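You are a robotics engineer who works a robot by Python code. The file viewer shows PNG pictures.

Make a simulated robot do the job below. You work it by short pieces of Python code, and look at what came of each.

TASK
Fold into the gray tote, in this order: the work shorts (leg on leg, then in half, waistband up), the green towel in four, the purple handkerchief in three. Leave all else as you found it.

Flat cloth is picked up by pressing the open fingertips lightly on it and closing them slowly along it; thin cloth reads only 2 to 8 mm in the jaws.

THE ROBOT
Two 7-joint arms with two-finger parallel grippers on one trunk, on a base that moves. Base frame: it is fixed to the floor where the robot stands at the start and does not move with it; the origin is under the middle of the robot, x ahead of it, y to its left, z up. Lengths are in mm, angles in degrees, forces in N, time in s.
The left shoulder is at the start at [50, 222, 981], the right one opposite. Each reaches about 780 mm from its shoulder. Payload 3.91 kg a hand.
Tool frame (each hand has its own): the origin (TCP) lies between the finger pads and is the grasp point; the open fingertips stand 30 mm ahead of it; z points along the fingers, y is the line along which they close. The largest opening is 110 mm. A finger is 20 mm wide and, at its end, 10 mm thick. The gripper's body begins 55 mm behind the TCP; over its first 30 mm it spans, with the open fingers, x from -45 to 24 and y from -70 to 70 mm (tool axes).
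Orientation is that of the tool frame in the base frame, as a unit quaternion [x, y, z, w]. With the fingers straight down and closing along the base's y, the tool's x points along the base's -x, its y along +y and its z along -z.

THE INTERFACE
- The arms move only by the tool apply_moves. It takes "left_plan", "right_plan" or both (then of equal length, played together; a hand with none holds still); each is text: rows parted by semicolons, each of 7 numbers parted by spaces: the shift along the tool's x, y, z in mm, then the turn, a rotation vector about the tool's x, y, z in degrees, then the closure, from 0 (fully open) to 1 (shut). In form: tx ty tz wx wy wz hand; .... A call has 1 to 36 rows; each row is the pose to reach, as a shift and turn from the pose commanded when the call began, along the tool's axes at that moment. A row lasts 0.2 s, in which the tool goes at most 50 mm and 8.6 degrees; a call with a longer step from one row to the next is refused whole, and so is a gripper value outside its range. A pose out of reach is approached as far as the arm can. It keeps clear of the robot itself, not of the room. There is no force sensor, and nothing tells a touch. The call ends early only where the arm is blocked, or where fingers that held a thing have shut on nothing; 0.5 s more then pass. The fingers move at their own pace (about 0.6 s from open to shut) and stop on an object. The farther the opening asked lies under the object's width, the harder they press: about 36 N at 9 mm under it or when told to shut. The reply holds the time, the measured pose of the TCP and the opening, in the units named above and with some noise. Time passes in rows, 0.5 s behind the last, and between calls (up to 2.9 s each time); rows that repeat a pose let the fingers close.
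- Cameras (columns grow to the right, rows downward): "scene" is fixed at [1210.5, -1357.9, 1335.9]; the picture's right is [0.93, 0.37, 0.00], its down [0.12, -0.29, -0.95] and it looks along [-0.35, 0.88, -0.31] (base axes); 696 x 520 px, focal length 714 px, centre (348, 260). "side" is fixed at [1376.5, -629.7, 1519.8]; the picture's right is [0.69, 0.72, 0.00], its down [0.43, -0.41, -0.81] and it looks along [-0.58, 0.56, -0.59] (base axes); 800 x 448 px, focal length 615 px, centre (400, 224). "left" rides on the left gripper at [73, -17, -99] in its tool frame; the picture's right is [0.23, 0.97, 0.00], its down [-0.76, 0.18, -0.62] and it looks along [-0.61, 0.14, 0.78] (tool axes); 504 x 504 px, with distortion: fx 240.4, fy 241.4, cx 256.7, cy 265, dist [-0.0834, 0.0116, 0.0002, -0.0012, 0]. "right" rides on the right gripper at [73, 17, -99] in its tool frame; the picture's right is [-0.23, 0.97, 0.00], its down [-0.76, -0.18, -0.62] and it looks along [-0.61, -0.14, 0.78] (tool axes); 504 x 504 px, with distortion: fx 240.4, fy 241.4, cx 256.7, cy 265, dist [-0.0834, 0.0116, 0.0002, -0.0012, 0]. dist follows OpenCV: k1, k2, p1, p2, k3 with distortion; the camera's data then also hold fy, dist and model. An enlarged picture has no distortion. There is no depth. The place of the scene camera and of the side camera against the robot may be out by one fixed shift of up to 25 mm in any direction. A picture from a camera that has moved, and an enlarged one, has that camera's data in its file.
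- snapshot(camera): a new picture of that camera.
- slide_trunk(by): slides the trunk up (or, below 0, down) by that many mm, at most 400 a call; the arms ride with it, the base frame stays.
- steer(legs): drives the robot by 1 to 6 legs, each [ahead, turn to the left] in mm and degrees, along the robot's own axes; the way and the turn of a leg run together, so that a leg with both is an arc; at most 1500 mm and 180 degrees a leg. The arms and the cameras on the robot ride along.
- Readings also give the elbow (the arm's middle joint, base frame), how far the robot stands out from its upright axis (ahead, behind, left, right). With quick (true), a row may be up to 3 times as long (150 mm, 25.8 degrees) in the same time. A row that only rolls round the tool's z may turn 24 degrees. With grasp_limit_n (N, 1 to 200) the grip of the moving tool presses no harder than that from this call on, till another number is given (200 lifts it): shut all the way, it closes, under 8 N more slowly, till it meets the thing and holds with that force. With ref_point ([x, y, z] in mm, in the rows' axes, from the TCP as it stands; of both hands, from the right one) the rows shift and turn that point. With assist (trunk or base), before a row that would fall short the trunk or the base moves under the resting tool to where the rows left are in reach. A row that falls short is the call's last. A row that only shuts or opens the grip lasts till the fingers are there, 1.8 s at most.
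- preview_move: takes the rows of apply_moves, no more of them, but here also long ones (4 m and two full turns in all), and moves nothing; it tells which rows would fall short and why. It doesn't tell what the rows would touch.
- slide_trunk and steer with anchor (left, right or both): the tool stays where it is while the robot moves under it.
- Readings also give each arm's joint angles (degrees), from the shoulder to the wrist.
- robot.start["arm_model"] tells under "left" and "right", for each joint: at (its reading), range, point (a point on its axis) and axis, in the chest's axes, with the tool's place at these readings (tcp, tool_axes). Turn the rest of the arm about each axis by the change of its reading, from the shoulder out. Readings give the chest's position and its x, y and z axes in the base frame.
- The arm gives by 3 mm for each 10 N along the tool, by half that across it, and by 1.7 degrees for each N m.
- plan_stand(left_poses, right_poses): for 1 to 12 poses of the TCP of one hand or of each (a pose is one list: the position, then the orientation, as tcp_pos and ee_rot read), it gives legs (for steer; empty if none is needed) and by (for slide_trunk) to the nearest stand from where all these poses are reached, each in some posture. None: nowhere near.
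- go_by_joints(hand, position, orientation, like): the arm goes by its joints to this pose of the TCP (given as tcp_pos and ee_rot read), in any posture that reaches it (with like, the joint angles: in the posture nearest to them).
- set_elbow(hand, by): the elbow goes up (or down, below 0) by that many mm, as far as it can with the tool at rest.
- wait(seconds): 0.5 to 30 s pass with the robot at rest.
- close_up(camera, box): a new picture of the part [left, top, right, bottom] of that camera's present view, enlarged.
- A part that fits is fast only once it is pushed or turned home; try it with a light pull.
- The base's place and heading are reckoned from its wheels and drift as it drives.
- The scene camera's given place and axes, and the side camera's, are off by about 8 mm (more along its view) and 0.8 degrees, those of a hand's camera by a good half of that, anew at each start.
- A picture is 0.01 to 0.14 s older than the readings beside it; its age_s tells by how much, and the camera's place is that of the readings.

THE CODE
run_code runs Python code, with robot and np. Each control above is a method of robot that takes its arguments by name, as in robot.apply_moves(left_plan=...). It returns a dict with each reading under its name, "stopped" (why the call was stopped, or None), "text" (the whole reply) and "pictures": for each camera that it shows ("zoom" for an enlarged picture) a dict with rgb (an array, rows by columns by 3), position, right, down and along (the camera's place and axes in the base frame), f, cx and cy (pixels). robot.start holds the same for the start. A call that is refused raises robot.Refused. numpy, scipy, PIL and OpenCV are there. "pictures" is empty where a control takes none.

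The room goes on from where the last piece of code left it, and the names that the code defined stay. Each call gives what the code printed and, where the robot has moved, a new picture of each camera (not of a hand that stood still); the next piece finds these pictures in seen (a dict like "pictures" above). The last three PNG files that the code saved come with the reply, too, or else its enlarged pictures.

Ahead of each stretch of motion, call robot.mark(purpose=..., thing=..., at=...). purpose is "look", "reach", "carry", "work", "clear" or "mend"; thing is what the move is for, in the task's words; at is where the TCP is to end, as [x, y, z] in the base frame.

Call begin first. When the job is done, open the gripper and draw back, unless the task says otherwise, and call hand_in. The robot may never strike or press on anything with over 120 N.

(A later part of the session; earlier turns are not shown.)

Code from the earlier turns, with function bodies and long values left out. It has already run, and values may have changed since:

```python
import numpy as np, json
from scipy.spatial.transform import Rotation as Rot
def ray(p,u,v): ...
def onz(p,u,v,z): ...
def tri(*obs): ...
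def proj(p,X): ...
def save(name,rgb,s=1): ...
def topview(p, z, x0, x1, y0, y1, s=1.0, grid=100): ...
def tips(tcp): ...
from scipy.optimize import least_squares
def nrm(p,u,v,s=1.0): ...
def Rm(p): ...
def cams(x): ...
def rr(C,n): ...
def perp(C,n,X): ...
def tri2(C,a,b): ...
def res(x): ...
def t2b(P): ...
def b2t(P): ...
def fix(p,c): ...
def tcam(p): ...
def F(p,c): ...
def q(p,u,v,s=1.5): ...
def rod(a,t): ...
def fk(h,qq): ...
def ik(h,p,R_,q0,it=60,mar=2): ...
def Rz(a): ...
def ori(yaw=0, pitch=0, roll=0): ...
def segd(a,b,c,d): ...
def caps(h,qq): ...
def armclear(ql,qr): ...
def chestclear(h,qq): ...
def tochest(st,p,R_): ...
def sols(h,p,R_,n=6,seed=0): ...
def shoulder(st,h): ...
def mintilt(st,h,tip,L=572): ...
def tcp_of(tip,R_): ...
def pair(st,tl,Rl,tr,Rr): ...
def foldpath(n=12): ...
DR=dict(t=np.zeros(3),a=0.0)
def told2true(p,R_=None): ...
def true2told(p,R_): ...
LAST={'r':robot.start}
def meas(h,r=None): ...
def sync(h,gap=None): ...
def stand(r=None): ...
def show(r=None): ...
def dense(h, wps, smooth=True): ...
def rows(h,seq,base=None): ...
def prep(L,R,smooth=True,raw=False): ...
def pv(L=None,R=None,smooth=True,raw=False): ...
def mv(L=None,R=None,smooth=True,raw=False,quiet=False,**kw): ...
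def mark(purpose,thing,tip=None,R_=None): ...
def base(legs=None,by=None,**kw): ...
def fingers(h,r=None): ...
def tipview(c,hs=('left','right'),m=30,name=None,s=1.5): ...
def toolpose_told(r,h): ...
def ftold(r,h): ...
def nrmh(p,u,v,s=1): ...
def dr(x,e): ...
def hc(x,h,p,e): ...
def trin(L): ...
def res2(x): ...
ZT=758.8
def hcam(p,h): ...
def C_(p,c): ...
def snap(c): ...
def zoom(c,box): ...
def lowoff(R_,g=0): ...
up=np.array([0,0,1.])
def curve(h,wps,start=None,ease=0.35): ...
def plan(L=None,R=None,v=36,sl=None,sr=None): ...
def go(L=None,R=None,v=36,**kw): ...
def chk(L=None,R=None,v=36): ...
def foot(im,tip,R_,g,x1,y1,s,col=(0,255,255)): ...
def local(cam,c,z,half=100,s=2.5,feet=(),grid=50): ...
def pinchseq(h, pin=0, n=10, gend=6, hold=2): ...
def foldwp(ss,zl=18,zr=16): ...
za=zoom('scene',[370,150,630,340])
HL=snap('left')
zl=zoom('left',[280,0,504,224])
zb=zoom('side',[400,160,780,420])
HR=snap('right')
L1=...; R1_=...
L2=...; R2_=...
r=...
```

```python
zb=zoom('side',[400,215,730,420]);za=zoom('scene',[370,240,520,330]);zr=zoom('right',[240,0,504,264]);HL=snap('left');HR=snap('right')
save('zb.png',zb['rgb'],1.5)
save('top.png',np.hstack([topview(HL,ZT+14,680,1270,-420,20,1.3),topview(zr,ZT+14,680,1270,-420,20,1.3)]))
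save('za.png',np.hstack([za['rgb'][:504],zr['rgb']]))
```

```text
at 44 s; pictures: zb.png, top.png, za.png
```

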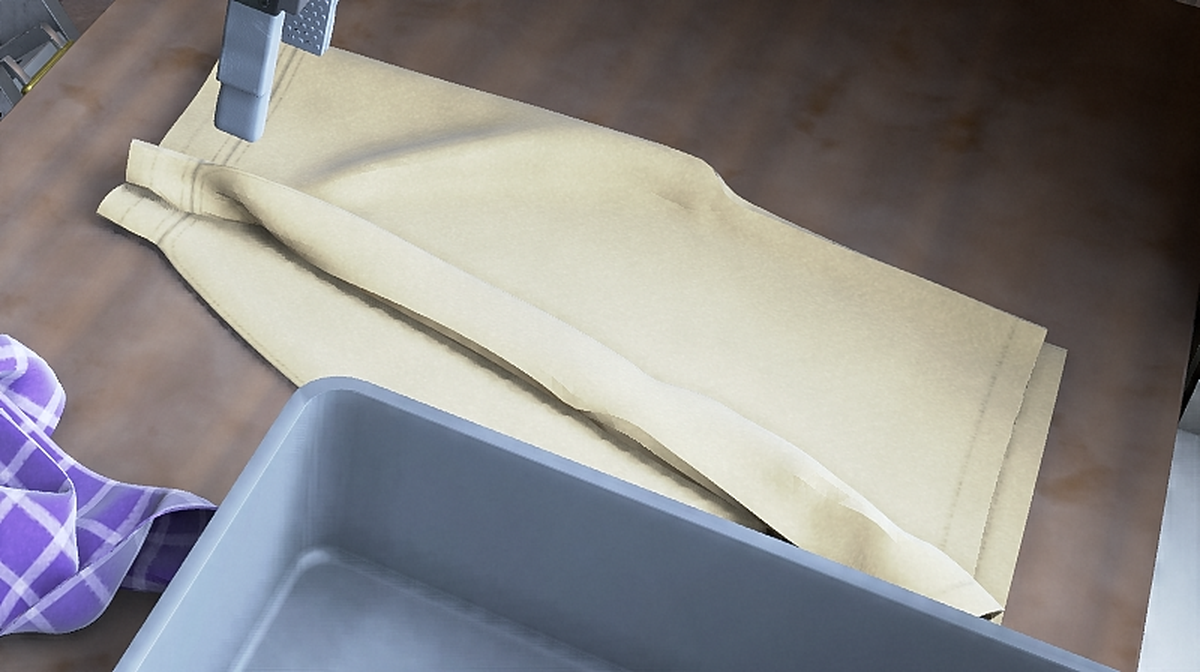

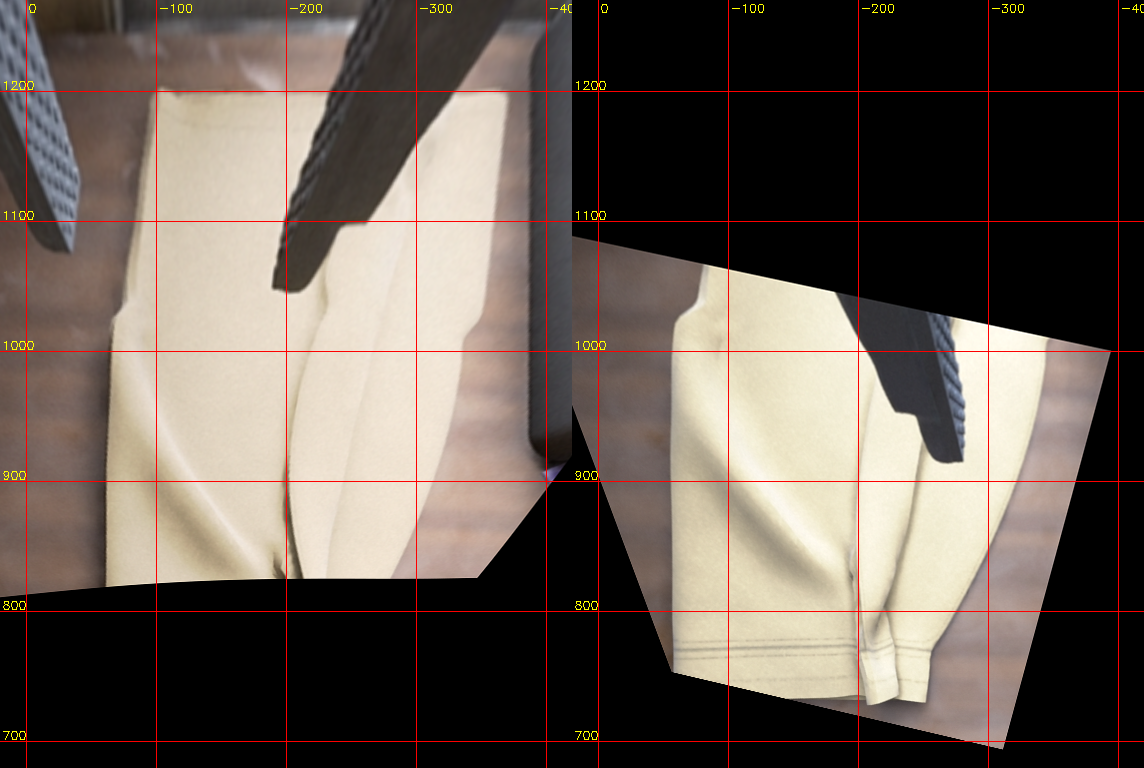

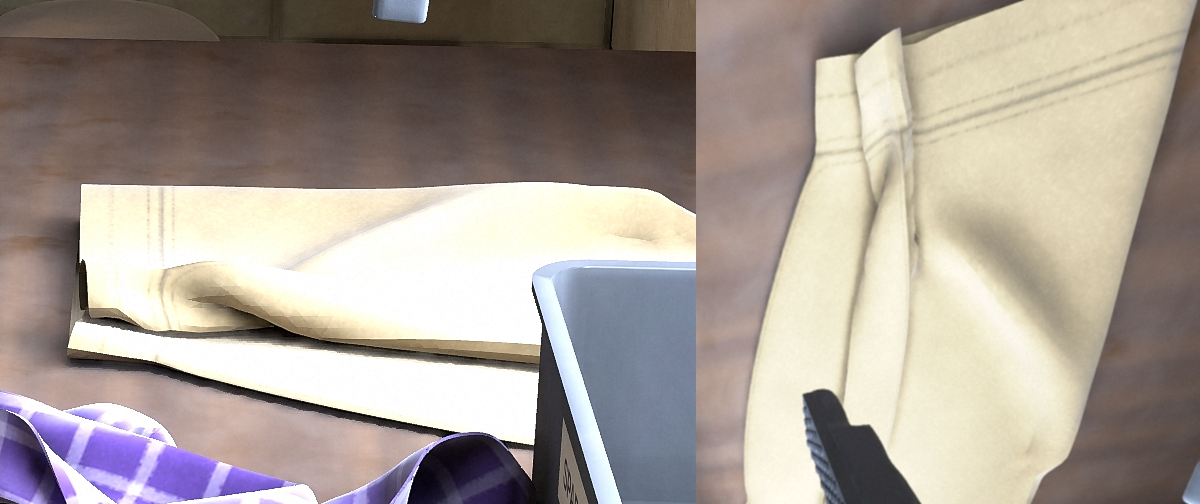

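```python
print(tri(q(zb,131,139),q(zr,897-696,28,1)),tri(q(zb,97,212),q(zr,817-696,58,1)))
Rs=ori(-95,6);s0=np.array([978,-176,769.5])
WR=[([930,-240,880],ori(-60,2),90),(s0+25*up,Rs,110),(s0,Rs,110)]
WL=[([900,40,950],ori(0,5),60)]
L1,R1_=plan(WL,WR,v=36)
L2,R2_=plan(None,[([966,-300,769.5],Rs,110),([963,-335,778],Rs,110),([960,-335,860],Rs,110)],v=14,sr=R1_[-1])
r=pv(L1,R1_+R2_,raw=True)
if 'short' not in r['text']:
    mark('mend','work shorts',s0,Rs)
    r=mv(L1,R1_,raw=True)
    save('zb.png',zoom('side',[400,215,730,420])['rgb'],1.5)
```

```text
(array([ 733.9, -217. ,  799. ]), [0.6, 0.6]) (array([ 729.3, -249.9,  769.2]), [0.8, 0.8])
left max step [10.7  0.8] rows 35
right max step [23.9  7. ] rows 35
every row is in reach
t 51.6 stopped None stand (np.float64(529.6), np.float64(-100.5), np.float64(-0.86), 49.6)
  left tip [899.9  39.9 949.9] dev [-0.1 -0.1 -0.1] ang 0.4 gap 58.6 q [105, 44, -78, 118, -75, 103, -103] elbow [ 805.  309. 1093.]
  right tip [ 977.7 -176.3  769.8] dev [-0.3 -0.3  0.3] ang 0.3 gap 109.9 q [100, 18, -111, 91, -82, 78, -16] elbow [ 863. -402. 1073.]
at 52 s; pictures: scene, right, left, side, zb.png
```

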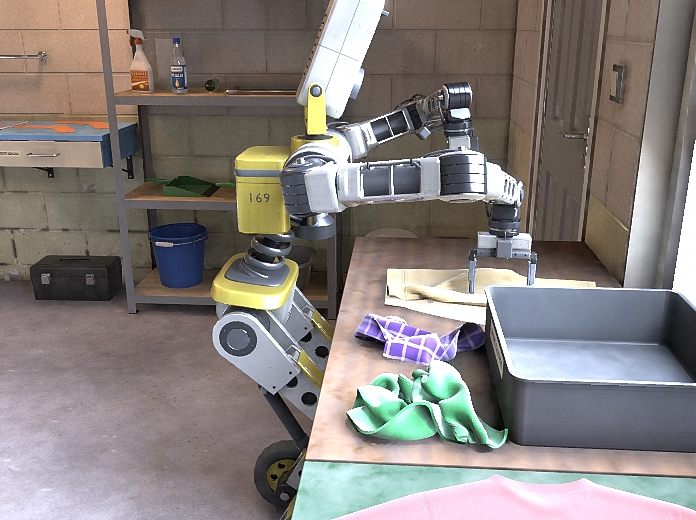

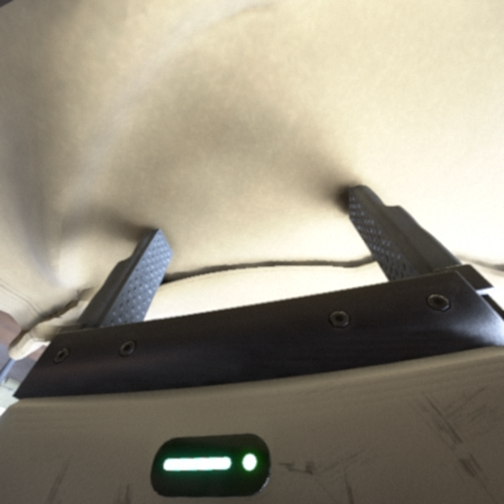

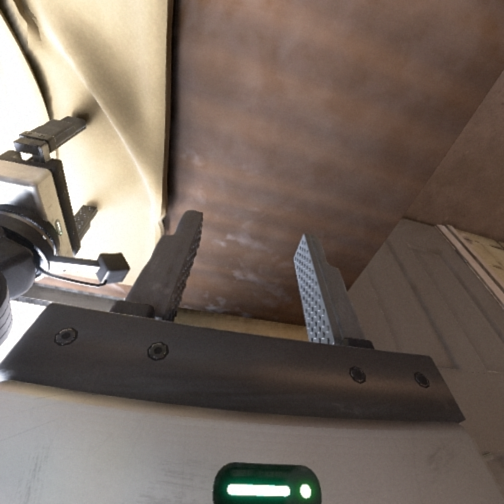

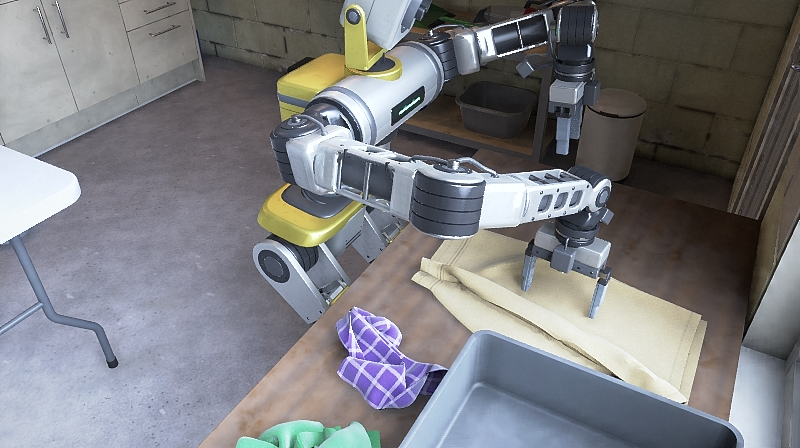

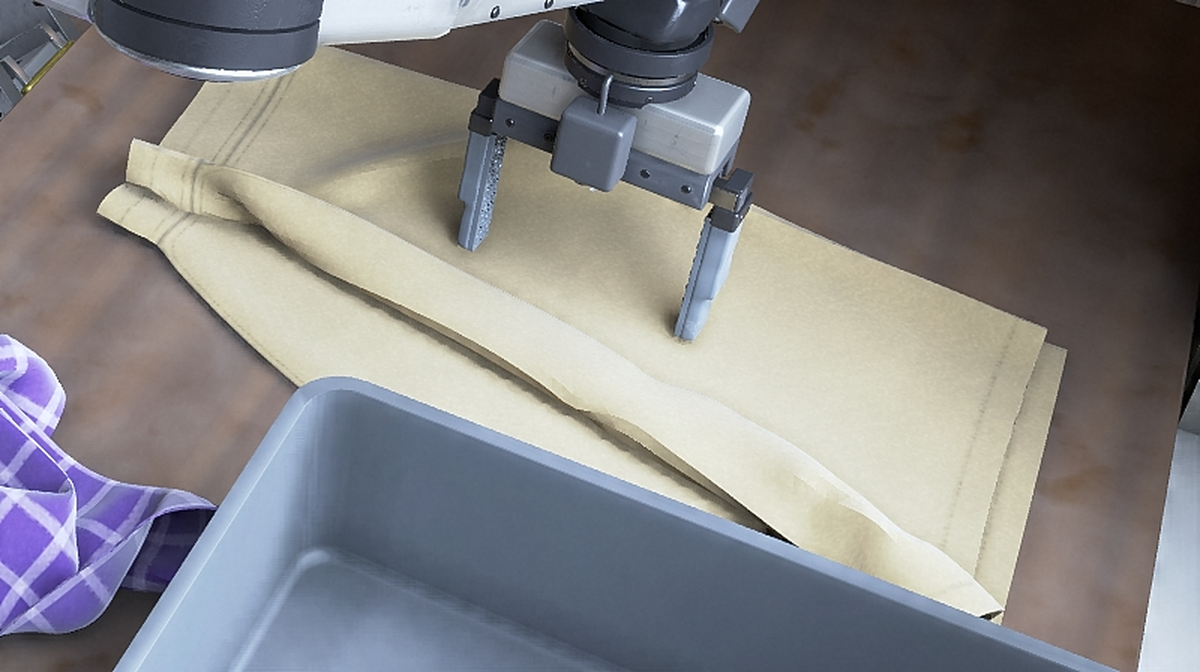

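```python
r=go(None,[([976,-196,771.5],Rs,110),([968,-275,772],Rs,110)],v=14)
save('zb.png',zoom('side',[400,215,730,420])['rgb'],1.5)
```

```text
t 53.6 stopped None stand (np.float64(529.6), np.float64(-100.5), np.float64(-0.86), 49.9)
  left tip [899.9  39.9 949.9] dev [-0.1 -0.1 -0.1] ang 0.4 gap 58.6 q [105, 44, -78, 118, -75, 103, -103] elbow [ 805.  309. 1093.]
  right tip [ 967.9 -274.9  771.8] dev [-0.1  0.1 -0.2] ang 0.3 gap 109.9 q [103, 35, -115, 102, -85, 77, -22] elbow [ 825. -484. 1081.]
at 54 s; pictures: scene, right, side, zb.png
```

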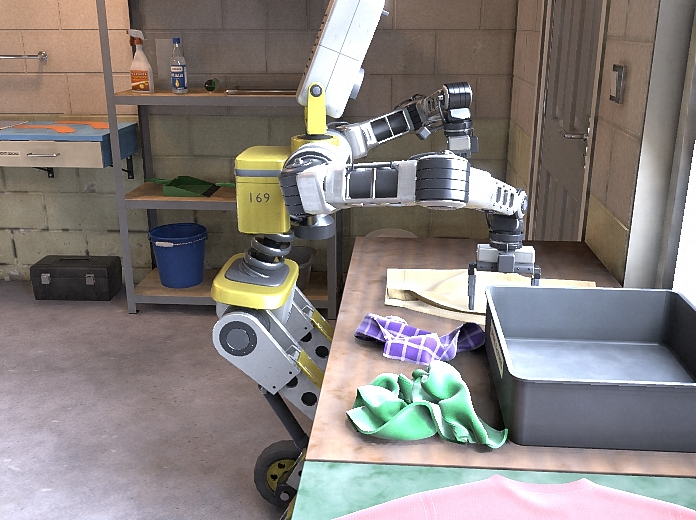

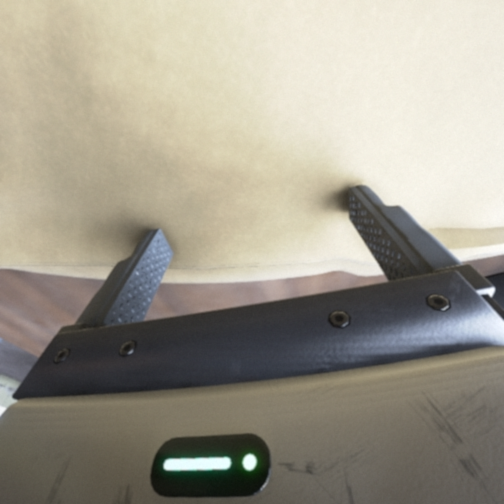

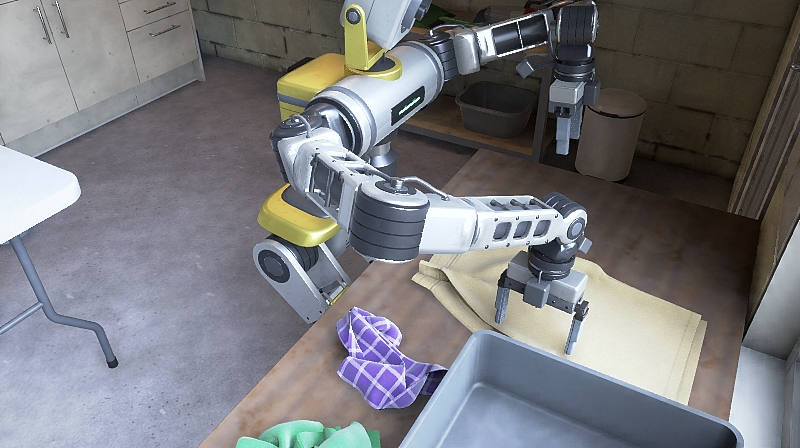

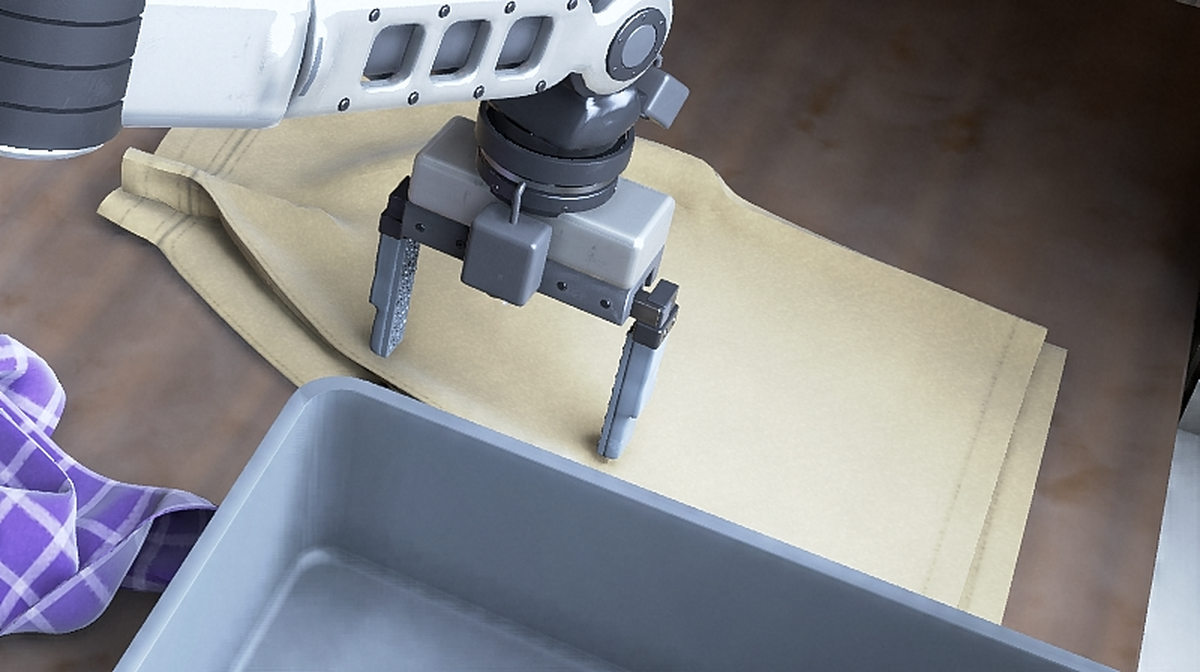

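```python
Rs2=ori(-88,0)
_,A_=plan(None,[([945,-255,800],Rs,100),([820,-190,806],Rs2,56),([782,-180,773],Rs2,54)],v=30)
_,B_=plan(None,[([782,-258,773],Rs2,54)],v=14,sr=A_[-1])
_,C2=plan(None,[([795,-268,810],Rs2,54),([850,-300,930],ori(-70,0),60)],v=30,sr=B_[-1])
r=pv(None,A_+B_+C2,raw=True)
if 'short' not in r['text']:
    mark('mend','work shorts',B_[-1][0],Rs2)
    r=mv(None,A_+B_+C2,raw=True)
    save('zb.png',zoom('side',[400,215,730,420])['rgb'],1.5)
    HR=snap('right');HL=snap('left')
    save('top.png',np.hstack([topview(HL,ZT+12,680,1270,-420,20,1.3),topview(HR,ZT+12,680,1270,-420,20,1.3)]))
```

```text
right max step [34.9  4.6] rows 20
every row is in reach
t 58.3 stopped None stand (np.float64(529.6), np.float64(-100.5), np.float64(-0.86), 50.4)
  left tip [899.9  39.9 949.8] dev [-0.1 -0.1 -0.2] ang 0.4 gap 58.6 q [105, 44, -78, 118, -75, 103, -103] elbow [ 805.  309. 1093.]
  right tip [ 849.9 -300.5  930.3] dev [-0.1 -0.5  0.3] ang 0.3 gap 59.0 q [126, 56, -104, 127, -64, 91, -42] elbow [ 726. -562. 1135.]
at 58 s; pictures: scene, right, side, zb.png, top.png
```

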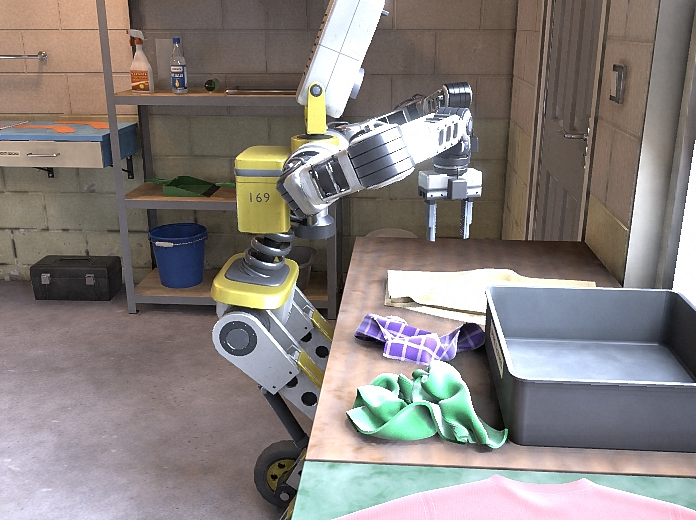

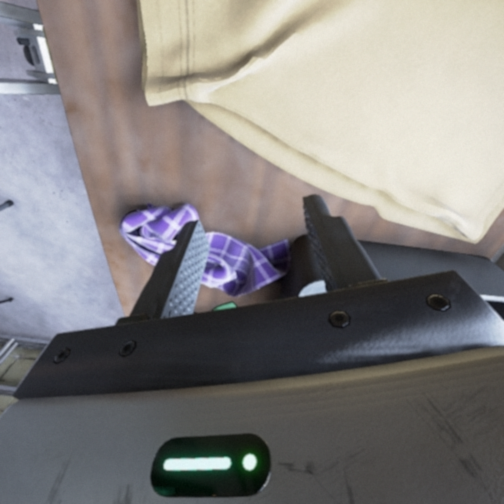

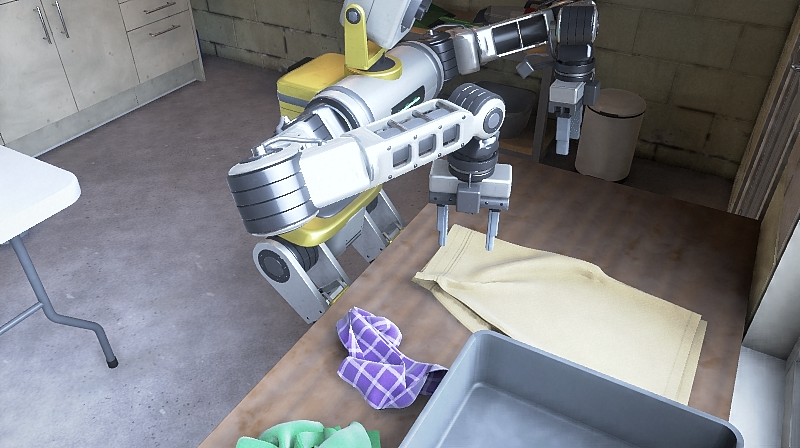

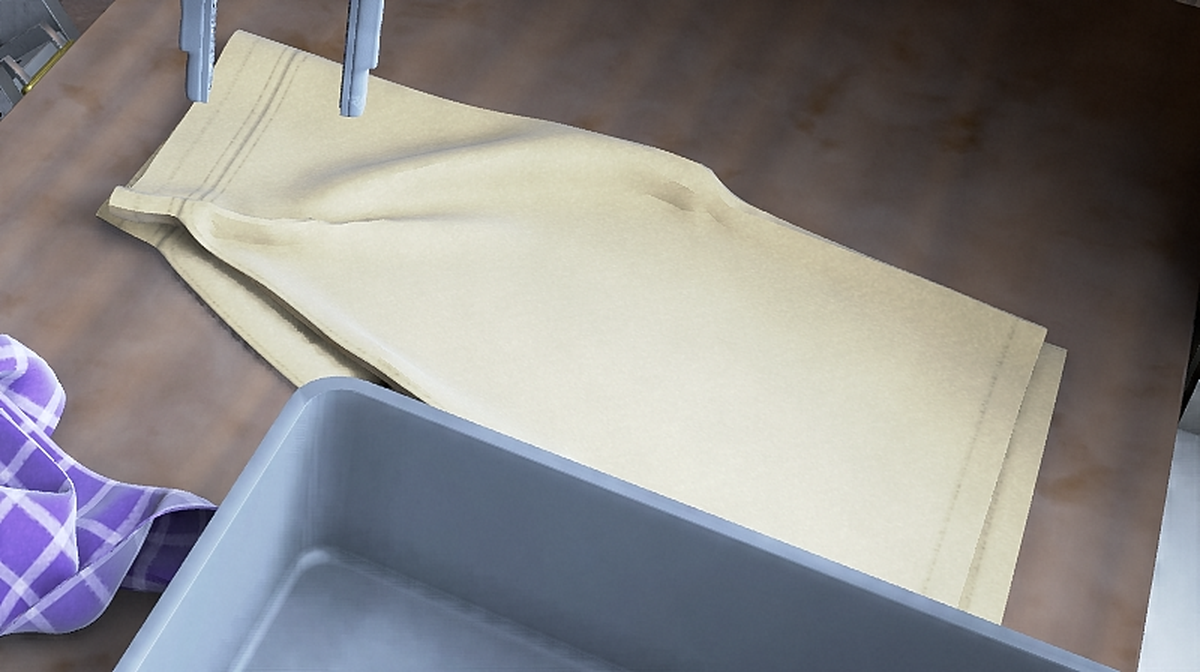

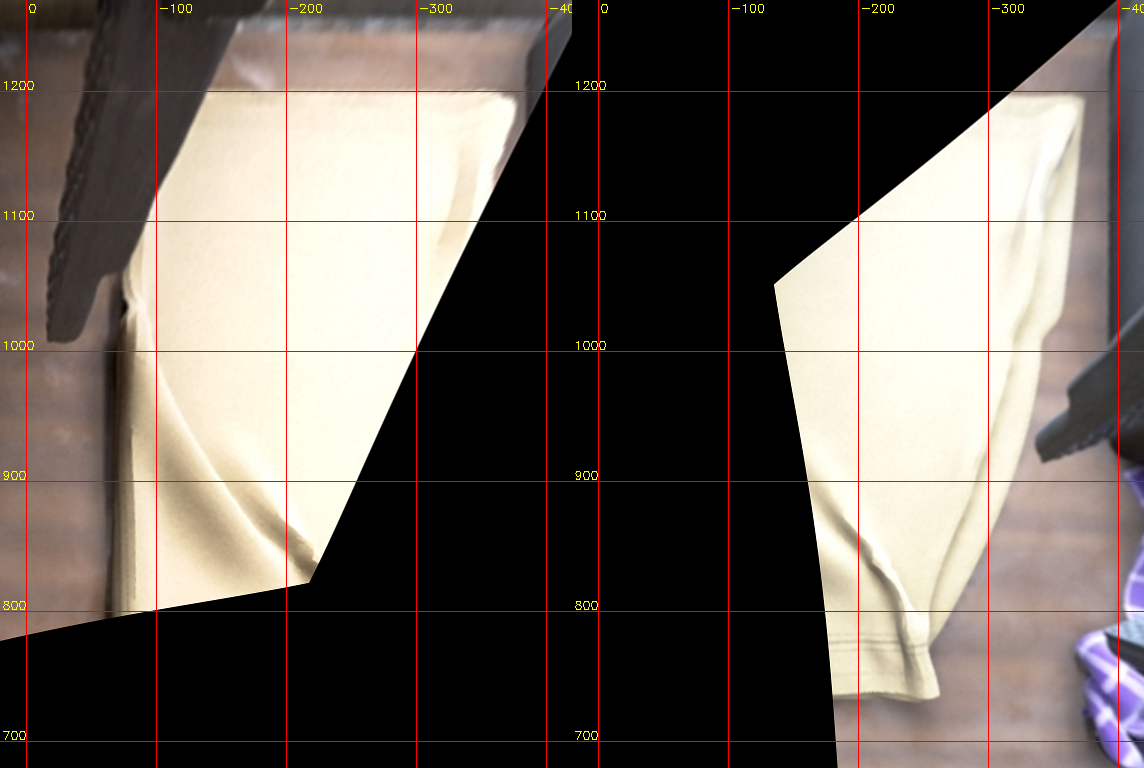

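```python
def oL(f=0,side=0,yaw=0): # closing along u; f>0 fingers point ahead; side>0 fingers point left
    return Rz(yaw)@Rot.from_euler('x',side,degrees=True).as_matrix()@ori(90,0,-f)
def oR(f=0,side=0,yaw=0):
    return Rz(yaw)@Rot.from_euler('x',side,degrees=True).as_matrix()@ori(-90,0,f)
print(oL(30)[:,2],oR(30)[:,2],oL(0,20)[:,2],oL()[:,0],oR()[:,0])
def track(st,Ls,Rs_,ql=None,qr=None):
    ql=ql if ql is not None else LAST['r']['left_joint angles'];qr=qr if qr is not None else LAST['r']['right_joint angles']
    for (a,Ra),(b,Rb) in zip(Ls,Rs_):
        ql,el=ik('left',*tochest(st,tcp_of(a,Ra),Ra),ql,it=200);qr,er=ik('right',*tochest(st,tcp_of(b,Rb),Rb),qr,it=200)
        print(' ',round(el),round(er),'clr',round(armclear(ql,qr)),ql.round().astype(int),qr.round().astype(int))
for st in[(525,-390,0,50),(525,-420,0,50)]:
    print(st)
    P=[(968,-90,766,0),(968,-90,1130,15),(1000,-270,1140,20),(1000,-455,1140,20),(955,-455,1010,10),(1080,-455,870,22),(1190,-455,785,36)]
    track(st,[([u,v,z],oL(f)) for u,v,z,f in P],[([u,v-210,z],oR(f)) for u,v,z,f in P])
```

```text
[ 0.5       -0.        -0.8660254] [ 0.5        0.        -0.8660254] [ 0.          0.34202014 -0.93969262] [-0. -1.  0.] [-0.  1.  0.]
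(525, -390, 0, 50)
  0 0 clr 8 [ 86  61 -93 101 -93  84 -49] [  99   -7 -111   70  -73   72  -18]
  0 0 clr 8 [133  50 -90  83 -74 113 -54] [134 -12 -93  46 -63 103 -30]
  0 0 clr 8 [132  26 -89  77 -73 104 -36] [135  21 -95  75 -68 100 -35]
  0 0 clr 8 [132  -8 -89  48 -72 103 -32] [137  45 -97  80 -74 105 -54]
  0 0 clr 8 [121   1 -91  76 -70  94 -15] [ 129   57 -101  103  -72   99  -45]
  0 0 clr 8 [ 106   -3 -105   66  -90   74  -20] [ 109   52 -109   94  -93   69  -47]
  0 0 clr 8 [  90  -14 -114   37 -103   55  -28] [  94   41 -111   74 -107   45  -45]
(525, -420, 0, 50)
  0 0 clr 8 [ 86  64 -93  99 -93  84 -54] [  97  -13 -111   62  -72   74  -19]
  0 0 clr 8 [135  53 -93  81 -75 113 -59] [134 -20 -93  34 -64 105 -33]
  0 0 clr 8 [133  30 -92  79 -72 103 -39] [135  16 -94  72 -68 100 -33]
  0 0 clr 8 [133  -1 -91  56 -70 101 -31] [136  42 -96  81 -72 104 -50]
  0 0 clr 8 [122   7 -93  81 -68  93 -15] [ 128   53 -101  103  -71   98  -40]
  0 0 clr 8 [ 107    3 -107   72  -89   72  -20] [ 109   48 -109   95  -94   70  -42]
  0 0 clr 8 [  93   -7 -115   47 -104   54  -24] [  95   37 -111   74 -109   46  -40]
at 58 s; pictures: none, as the robot has not moved
```

```python
def sim(st,legs):
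    u,v,h=st[0],st[1],np.radians(st[2])
    for L,a in legs:
        a=np.radians(a)
        if abs(a)<1e-6: u+=L*np.cos(h);v+=L*np.sin(h)
        else: r_=L/a;u+=r_*(np.sin(h+a)-np.sin(h));v-=r_*(np.cos(h+a)-np.cos(h));h+=a
    return round(u,1),round(v,1),round(np.degrees(h),1)
legs=[[-160,70],[-230,0],[0,-69],[197,0]];print(sim(stand(),legs))
mark('reach','work shorts',[845,-600,930])
r=base(legs=legs)
```

```text
(np.float64(520.4), np.float64(-399.3), np.float64(0.1))
t 67.1 stopped None stand (np.float64(524.4), np.float64(-406.2), np.float64(-1.06), 50.4)
  left tip [ 896.  -267.5  948.9] dev [0. 0. 0.] ang 0.0 gap 58.6 q [105, 44, -78, 118, -75, 103, -103] elbow [ 802.    2. 1093.]
  right tip [ 842.3 -607.3  929.5] dev [0. 0. 0.] ang 0.0 gap 59.0 q [126, 56, -104, 127, -64, 91, -42] elbow [ 716. -868. 1135.]
at 67 s; pictures: scene, right, left, side
```

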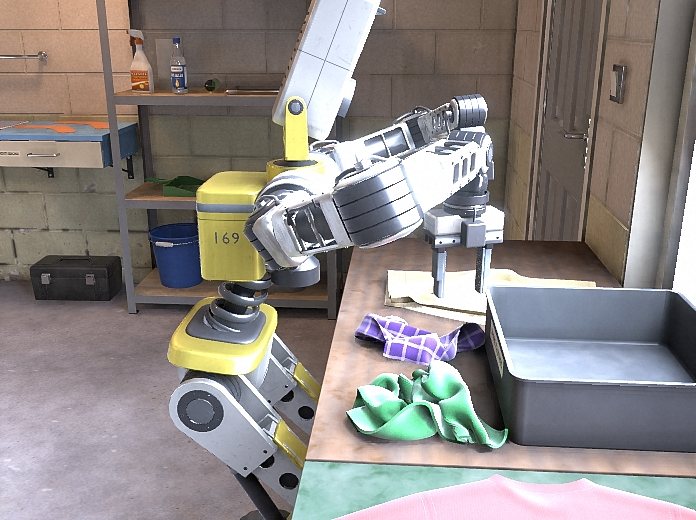

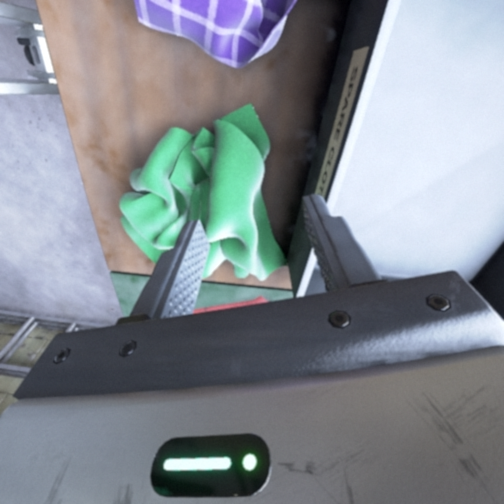

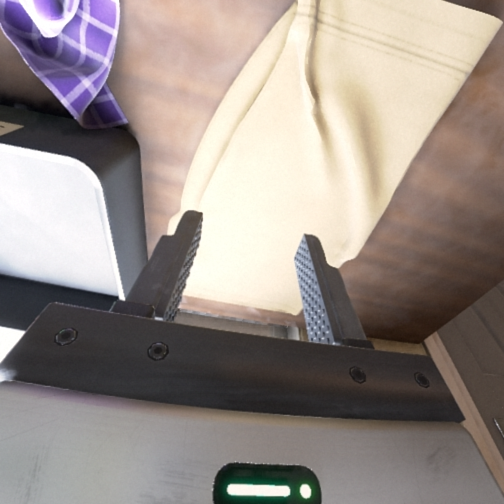

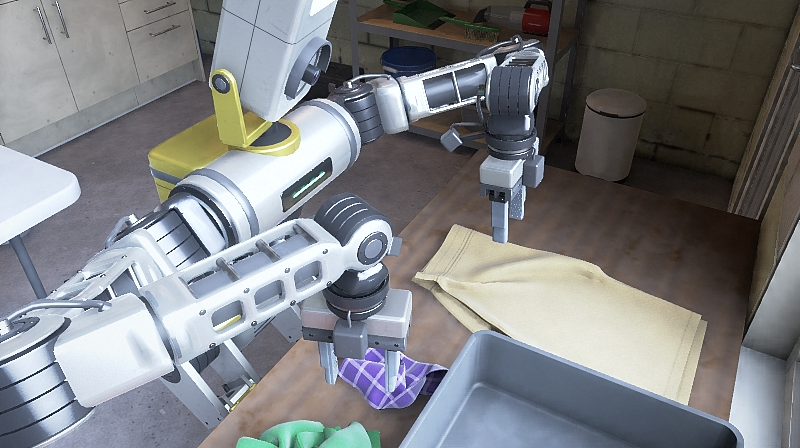

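```python
E1=tipview('scene',hs=('right',),m=40,name='e1.png');E2=tipview('side',hs=('right',),m=40,name='e2.png');E3=tipview('side',hs=('left',),m=40,name='e3.png')
```

```text
scene [ 809.8 -618.8  929.6] 350 412
scene [ 874.9 -595.8  929.4] 706 377
side [ 809.8 -618.8  929.6] 384 307
side [ 874.9 -595.8  929.4] 823 371
side [ 895.8 -301.8  949. ] 548 417
side [ 896.2 -233.2  948.8] 660 264
at 67 s; pictures: e1.png, e2.png, e3.png
```

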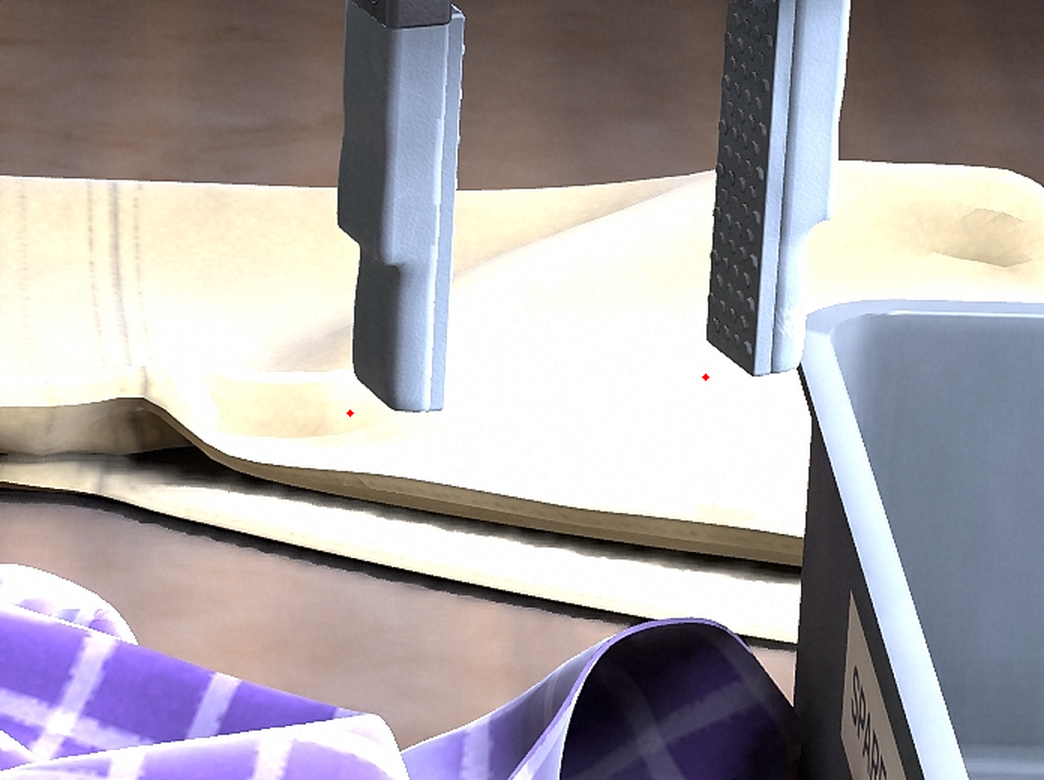

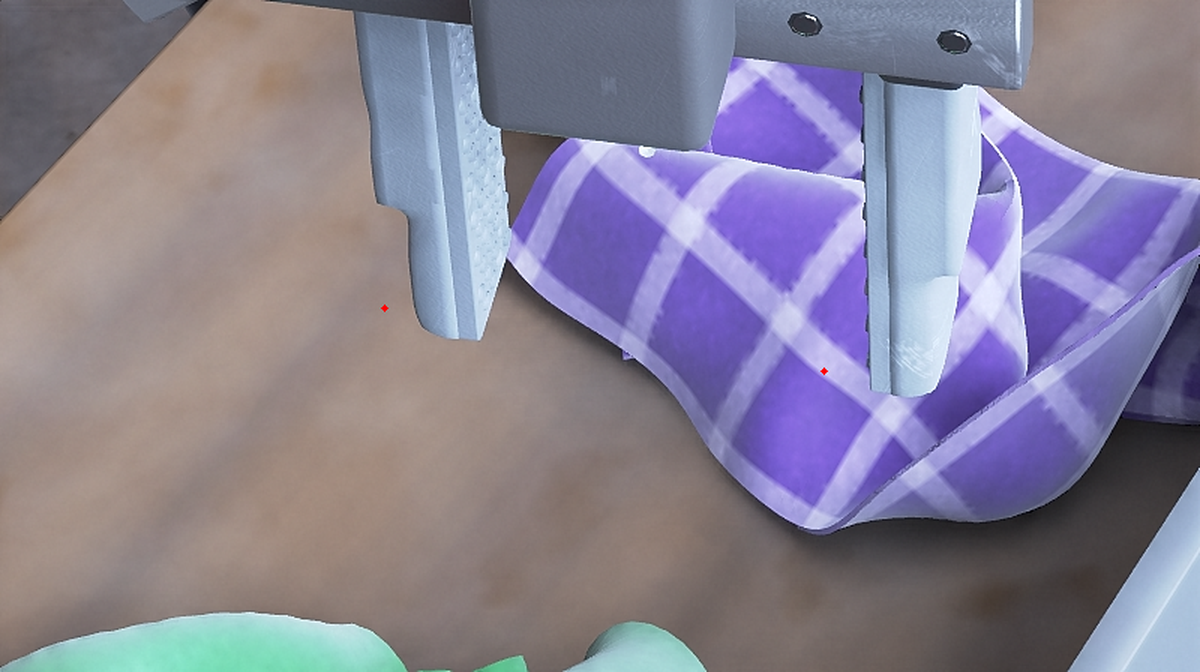

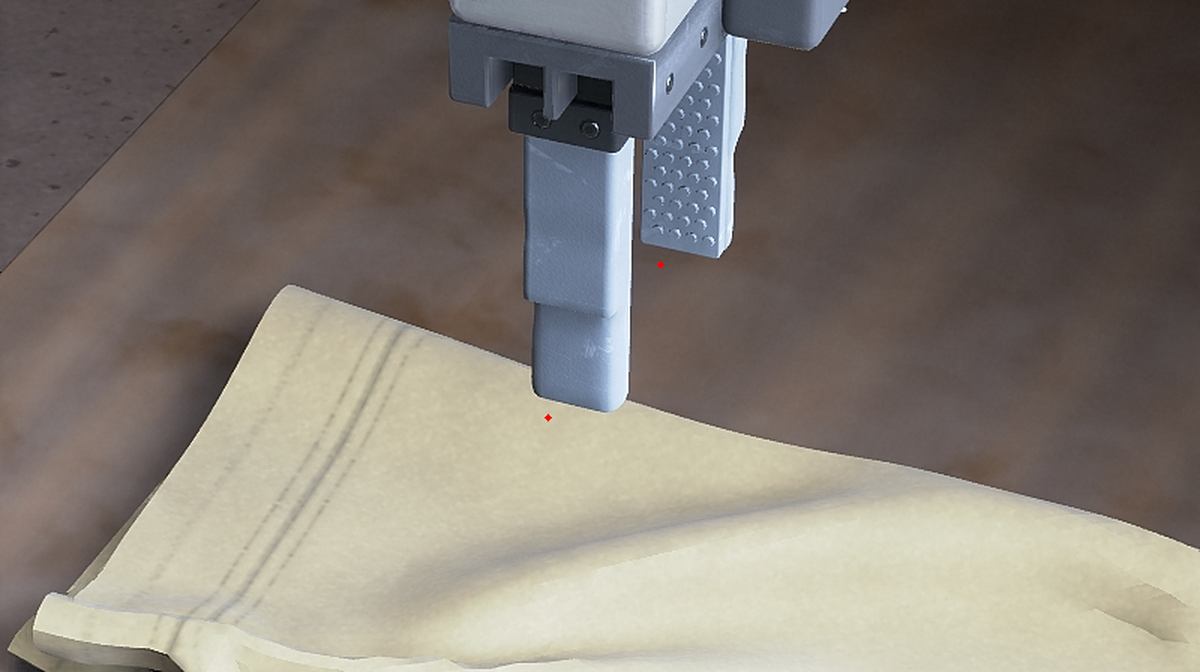

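```python
def fitdrift(obs,r=None):
    r=r or LAST['r'];st=stand(r);pv_=np.array([st[0],st[1],0]);X=[]
    for cam,u,v,h,sx,sy in obs:
        P,R_=meas(h,r);X.append(P+R_@[sx*10,sy*r[h+'_finger_gap']/2,0])
    def f(x):
        out=[]
        for (cam,u,v,*_),P in zip(obs,X):
            Q=Rz(x[2])@(P-pv_)+pv_+[x[0],x[1],x[3]];out+=list(perp((cam['position'],Rm(cam)),nrm(cam,u,v,1.5),Q))
        return np.r_[out,x[2]/1.0,x[3]/1.0]
    s=least_squares(f,np.zeros(4));x=s.x;print('drift fit',x.round(2),'resid',s.fun.round(1))
    M=Rz(x[2]);DR['t']=M@(DR['t']-pv_)+pv_+[x[0],x[1],0];DR['a']+=x[2];sync('left');sync('right')
fitdrift([(E1,442,410,'right',-1,-1),(E1,708,339,'right',1,1),(E1,754,375,'right',-1,1),(E2,481,340,'right',-1,-1),(E2,871,389,'right',-1,1),(E3,642,241,'left',1,1),(E3,718,258,'left',-1,1)])
show()
HL=snap('left');HR=snap('right')
save('top.png',np.vstack([topview(HL,ZT+8,680,1290,-850,20,1.2),topview(HR,ZT+8,620,1100,-850,20,1.2)]))
```

```text
drift fit [5.63 4.58 1.06 0.49] resid [ 1.3 -0.4 -1.2 -0.2 -0.7  0.2  1.   0.1 -0.5  0.1 -0.5  0.3  0.5  0.5  1.1  0.5]
t 67.1 stopped None stand (np.float64(530.1), np.float64(-401.6), np.float64(-0.0), 50.4)
  left tip [ 899.  -256.1  948.9] dev [0. 0. 0.] ang 0.0 gap 58.6 q [105, 44, -78, 118, -75, 103, -103] elbow [ 800.   11. 1093.]
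  right tip [ 851.6 -596.8  929.5] dev [0. 0. 0.] ang 0.0 gap 59.0 q [126, 56, -104, 127, -64, 91, -42] elbow [ 730. -860. 1135.]
at 67 s; pictures: top.png
```

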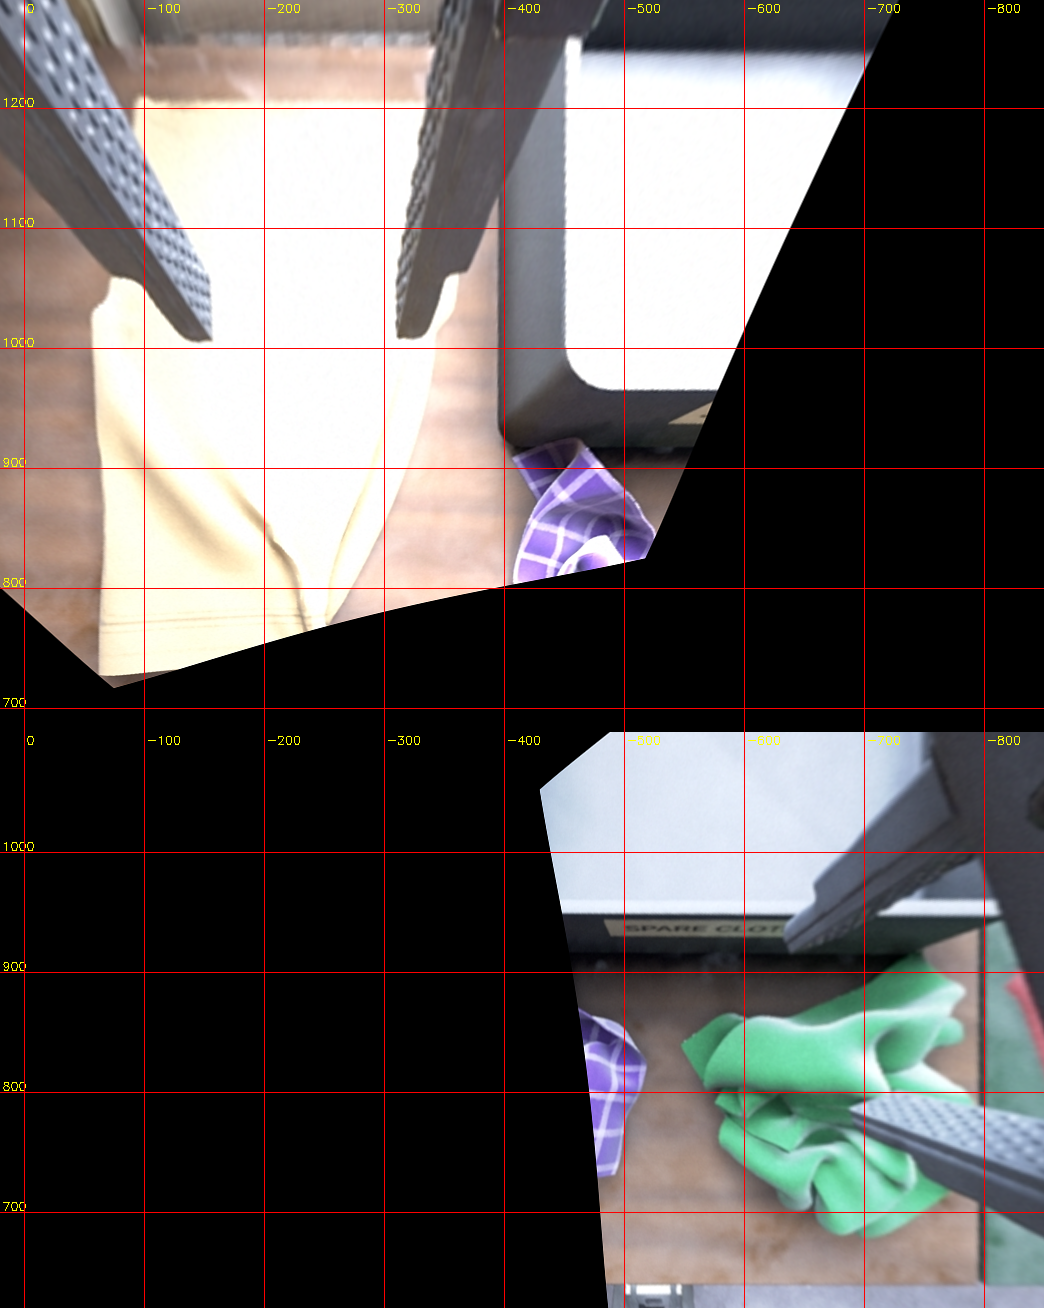

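```python
TW0=zoom('right',[100,80,320,300])
pL=np.array([968,-84,763.]);pR=np.array([968,-298,763.])
L1,R1_=plan([([945,-130,900],ori(55,2),75),(pL+50*up,oL(),80),(pL+25*up,oL(),80)],[([900,-480,930],ori(-80,0),70),([955,-330,890],oR(),80),(pR+50*up,oR(),80),(pR+25*up,oR(),80)],v=36)
L2,R2_=plan([(pL,None,None)],[(pR,None,None)],v=10,sl=L1[-1],sr=R1_[-1])
P=[(968,0,1130,15),(1000,-180,1140,20),(1000,-365,1140,20),(955,-365,1010,10),(1080,-365,870,22),(1190,-365,785,36)]
L3,R3=plan([([u,pL[1]+v,z],oL(f),0) for u,v,z,f in P],[([u,pR[1]+v,z],oR(f),0) for u,v,z,f in P],v=70,sl=L2[-1],sr=R2_[-1])
r=pv(L1+L2+L3,R1_+R2_+R3,raw=True)
if 'short' not in r['text']:
    mark('reach','work shorts',pL,oL())
    r=mv(L1+L2,R1_+R2_,raw=True)
```

```text
left max step [79.9  7. ] rows 37
right max step [79.9  5.5] rows 37
every row is in reach
t 71.7 stopped None stand (np.float64(530.3), np.float64(-401.5), np.float64(-0.0), 49.6)
  left tip [967.3 -83.3 766. ] dev [-0.7  0.7  3. ] ang 0.4 gap 78.5 q [86, 64, -93, 102, -94, 84, -52] elbow [ 730.   77. 1019.]
  right tip [ 966.7 -297.9  764.9] dev [-1.3  0.1  1.9] ang 0.3 gap 79.7 q [100, -10, -113, 68, -71, 71, -17] elbow [ 866. -554. 1071.]
at 72 s; pictures: scene, right, left, side, 095_zoom.png
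```

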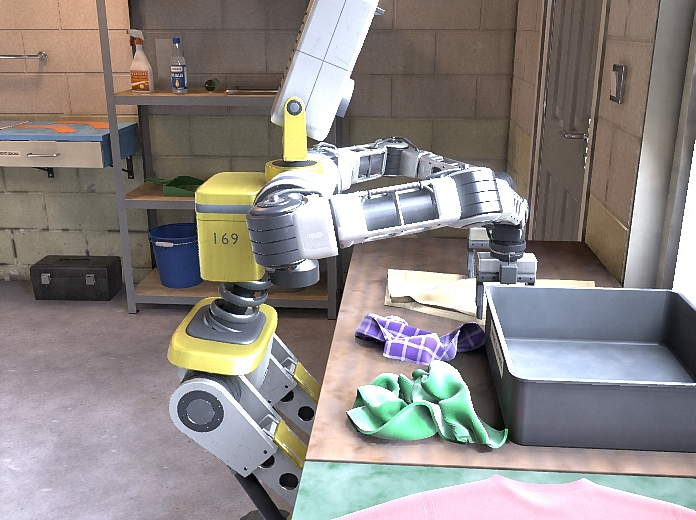

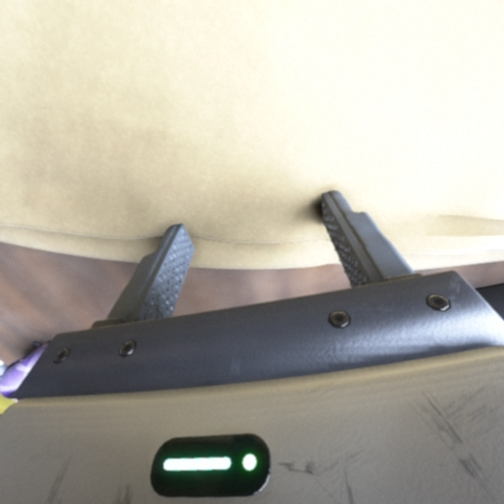

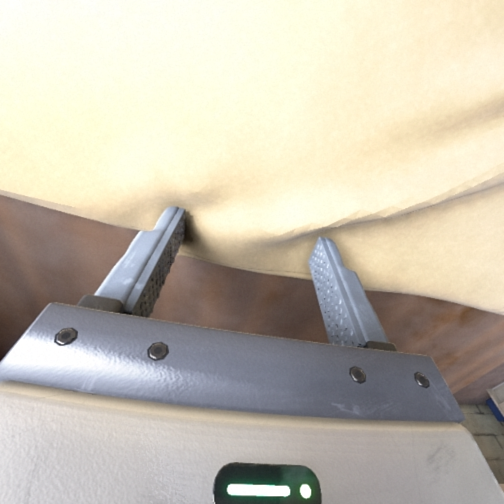

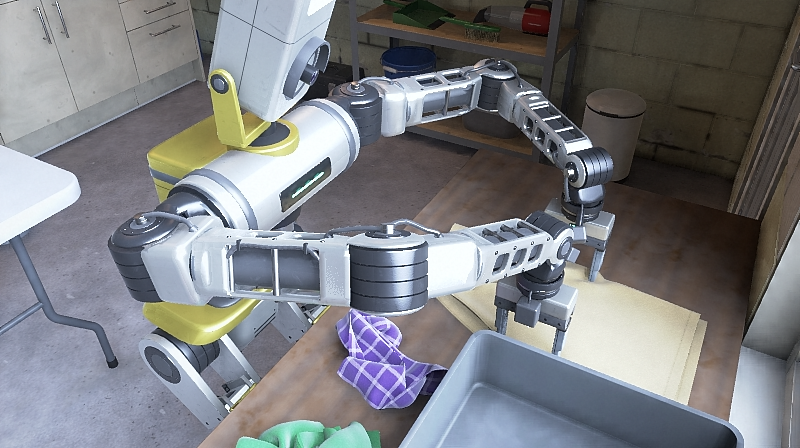

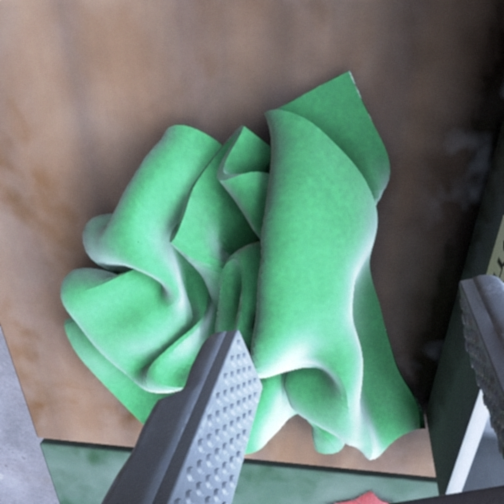

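```python
mark('work','work shorts',pL,oL())
r=mv(pinchseq('left',0,n=10,hold=1),pinchseq('right',0,n=10,hold=1),raw=True)
save('zb.png',zoom('side',[400,215,730,420])['rgb'],1.5)
save('za.png',zoom('scene',[370,230,530,350])['rgb'],1.3)
```

```text
t 80.7 stopped None stand (np.float64(530.3), np.float64(-401.5), np.float64(-0.0), 49.6)
  left tip [967.5 -84.5 766.7] dev [-0.5 -0.5  3.7] ang 0.4 gap 7.4 q [86, 63, -93, 101, -93, 84, -52] elbow [ 731.   77. 1018.]
  right tip [ 966.6 -297.9  765.5] dev [-1.4  0.1  2.5] ang 0.4 gap 8.4 q [100, -10, -113, 68, -71, 71, -17] elbow [ 867. -555. 1072.]
at 82 s; pictures: scene, right, left, side, zb.png, za.png
```

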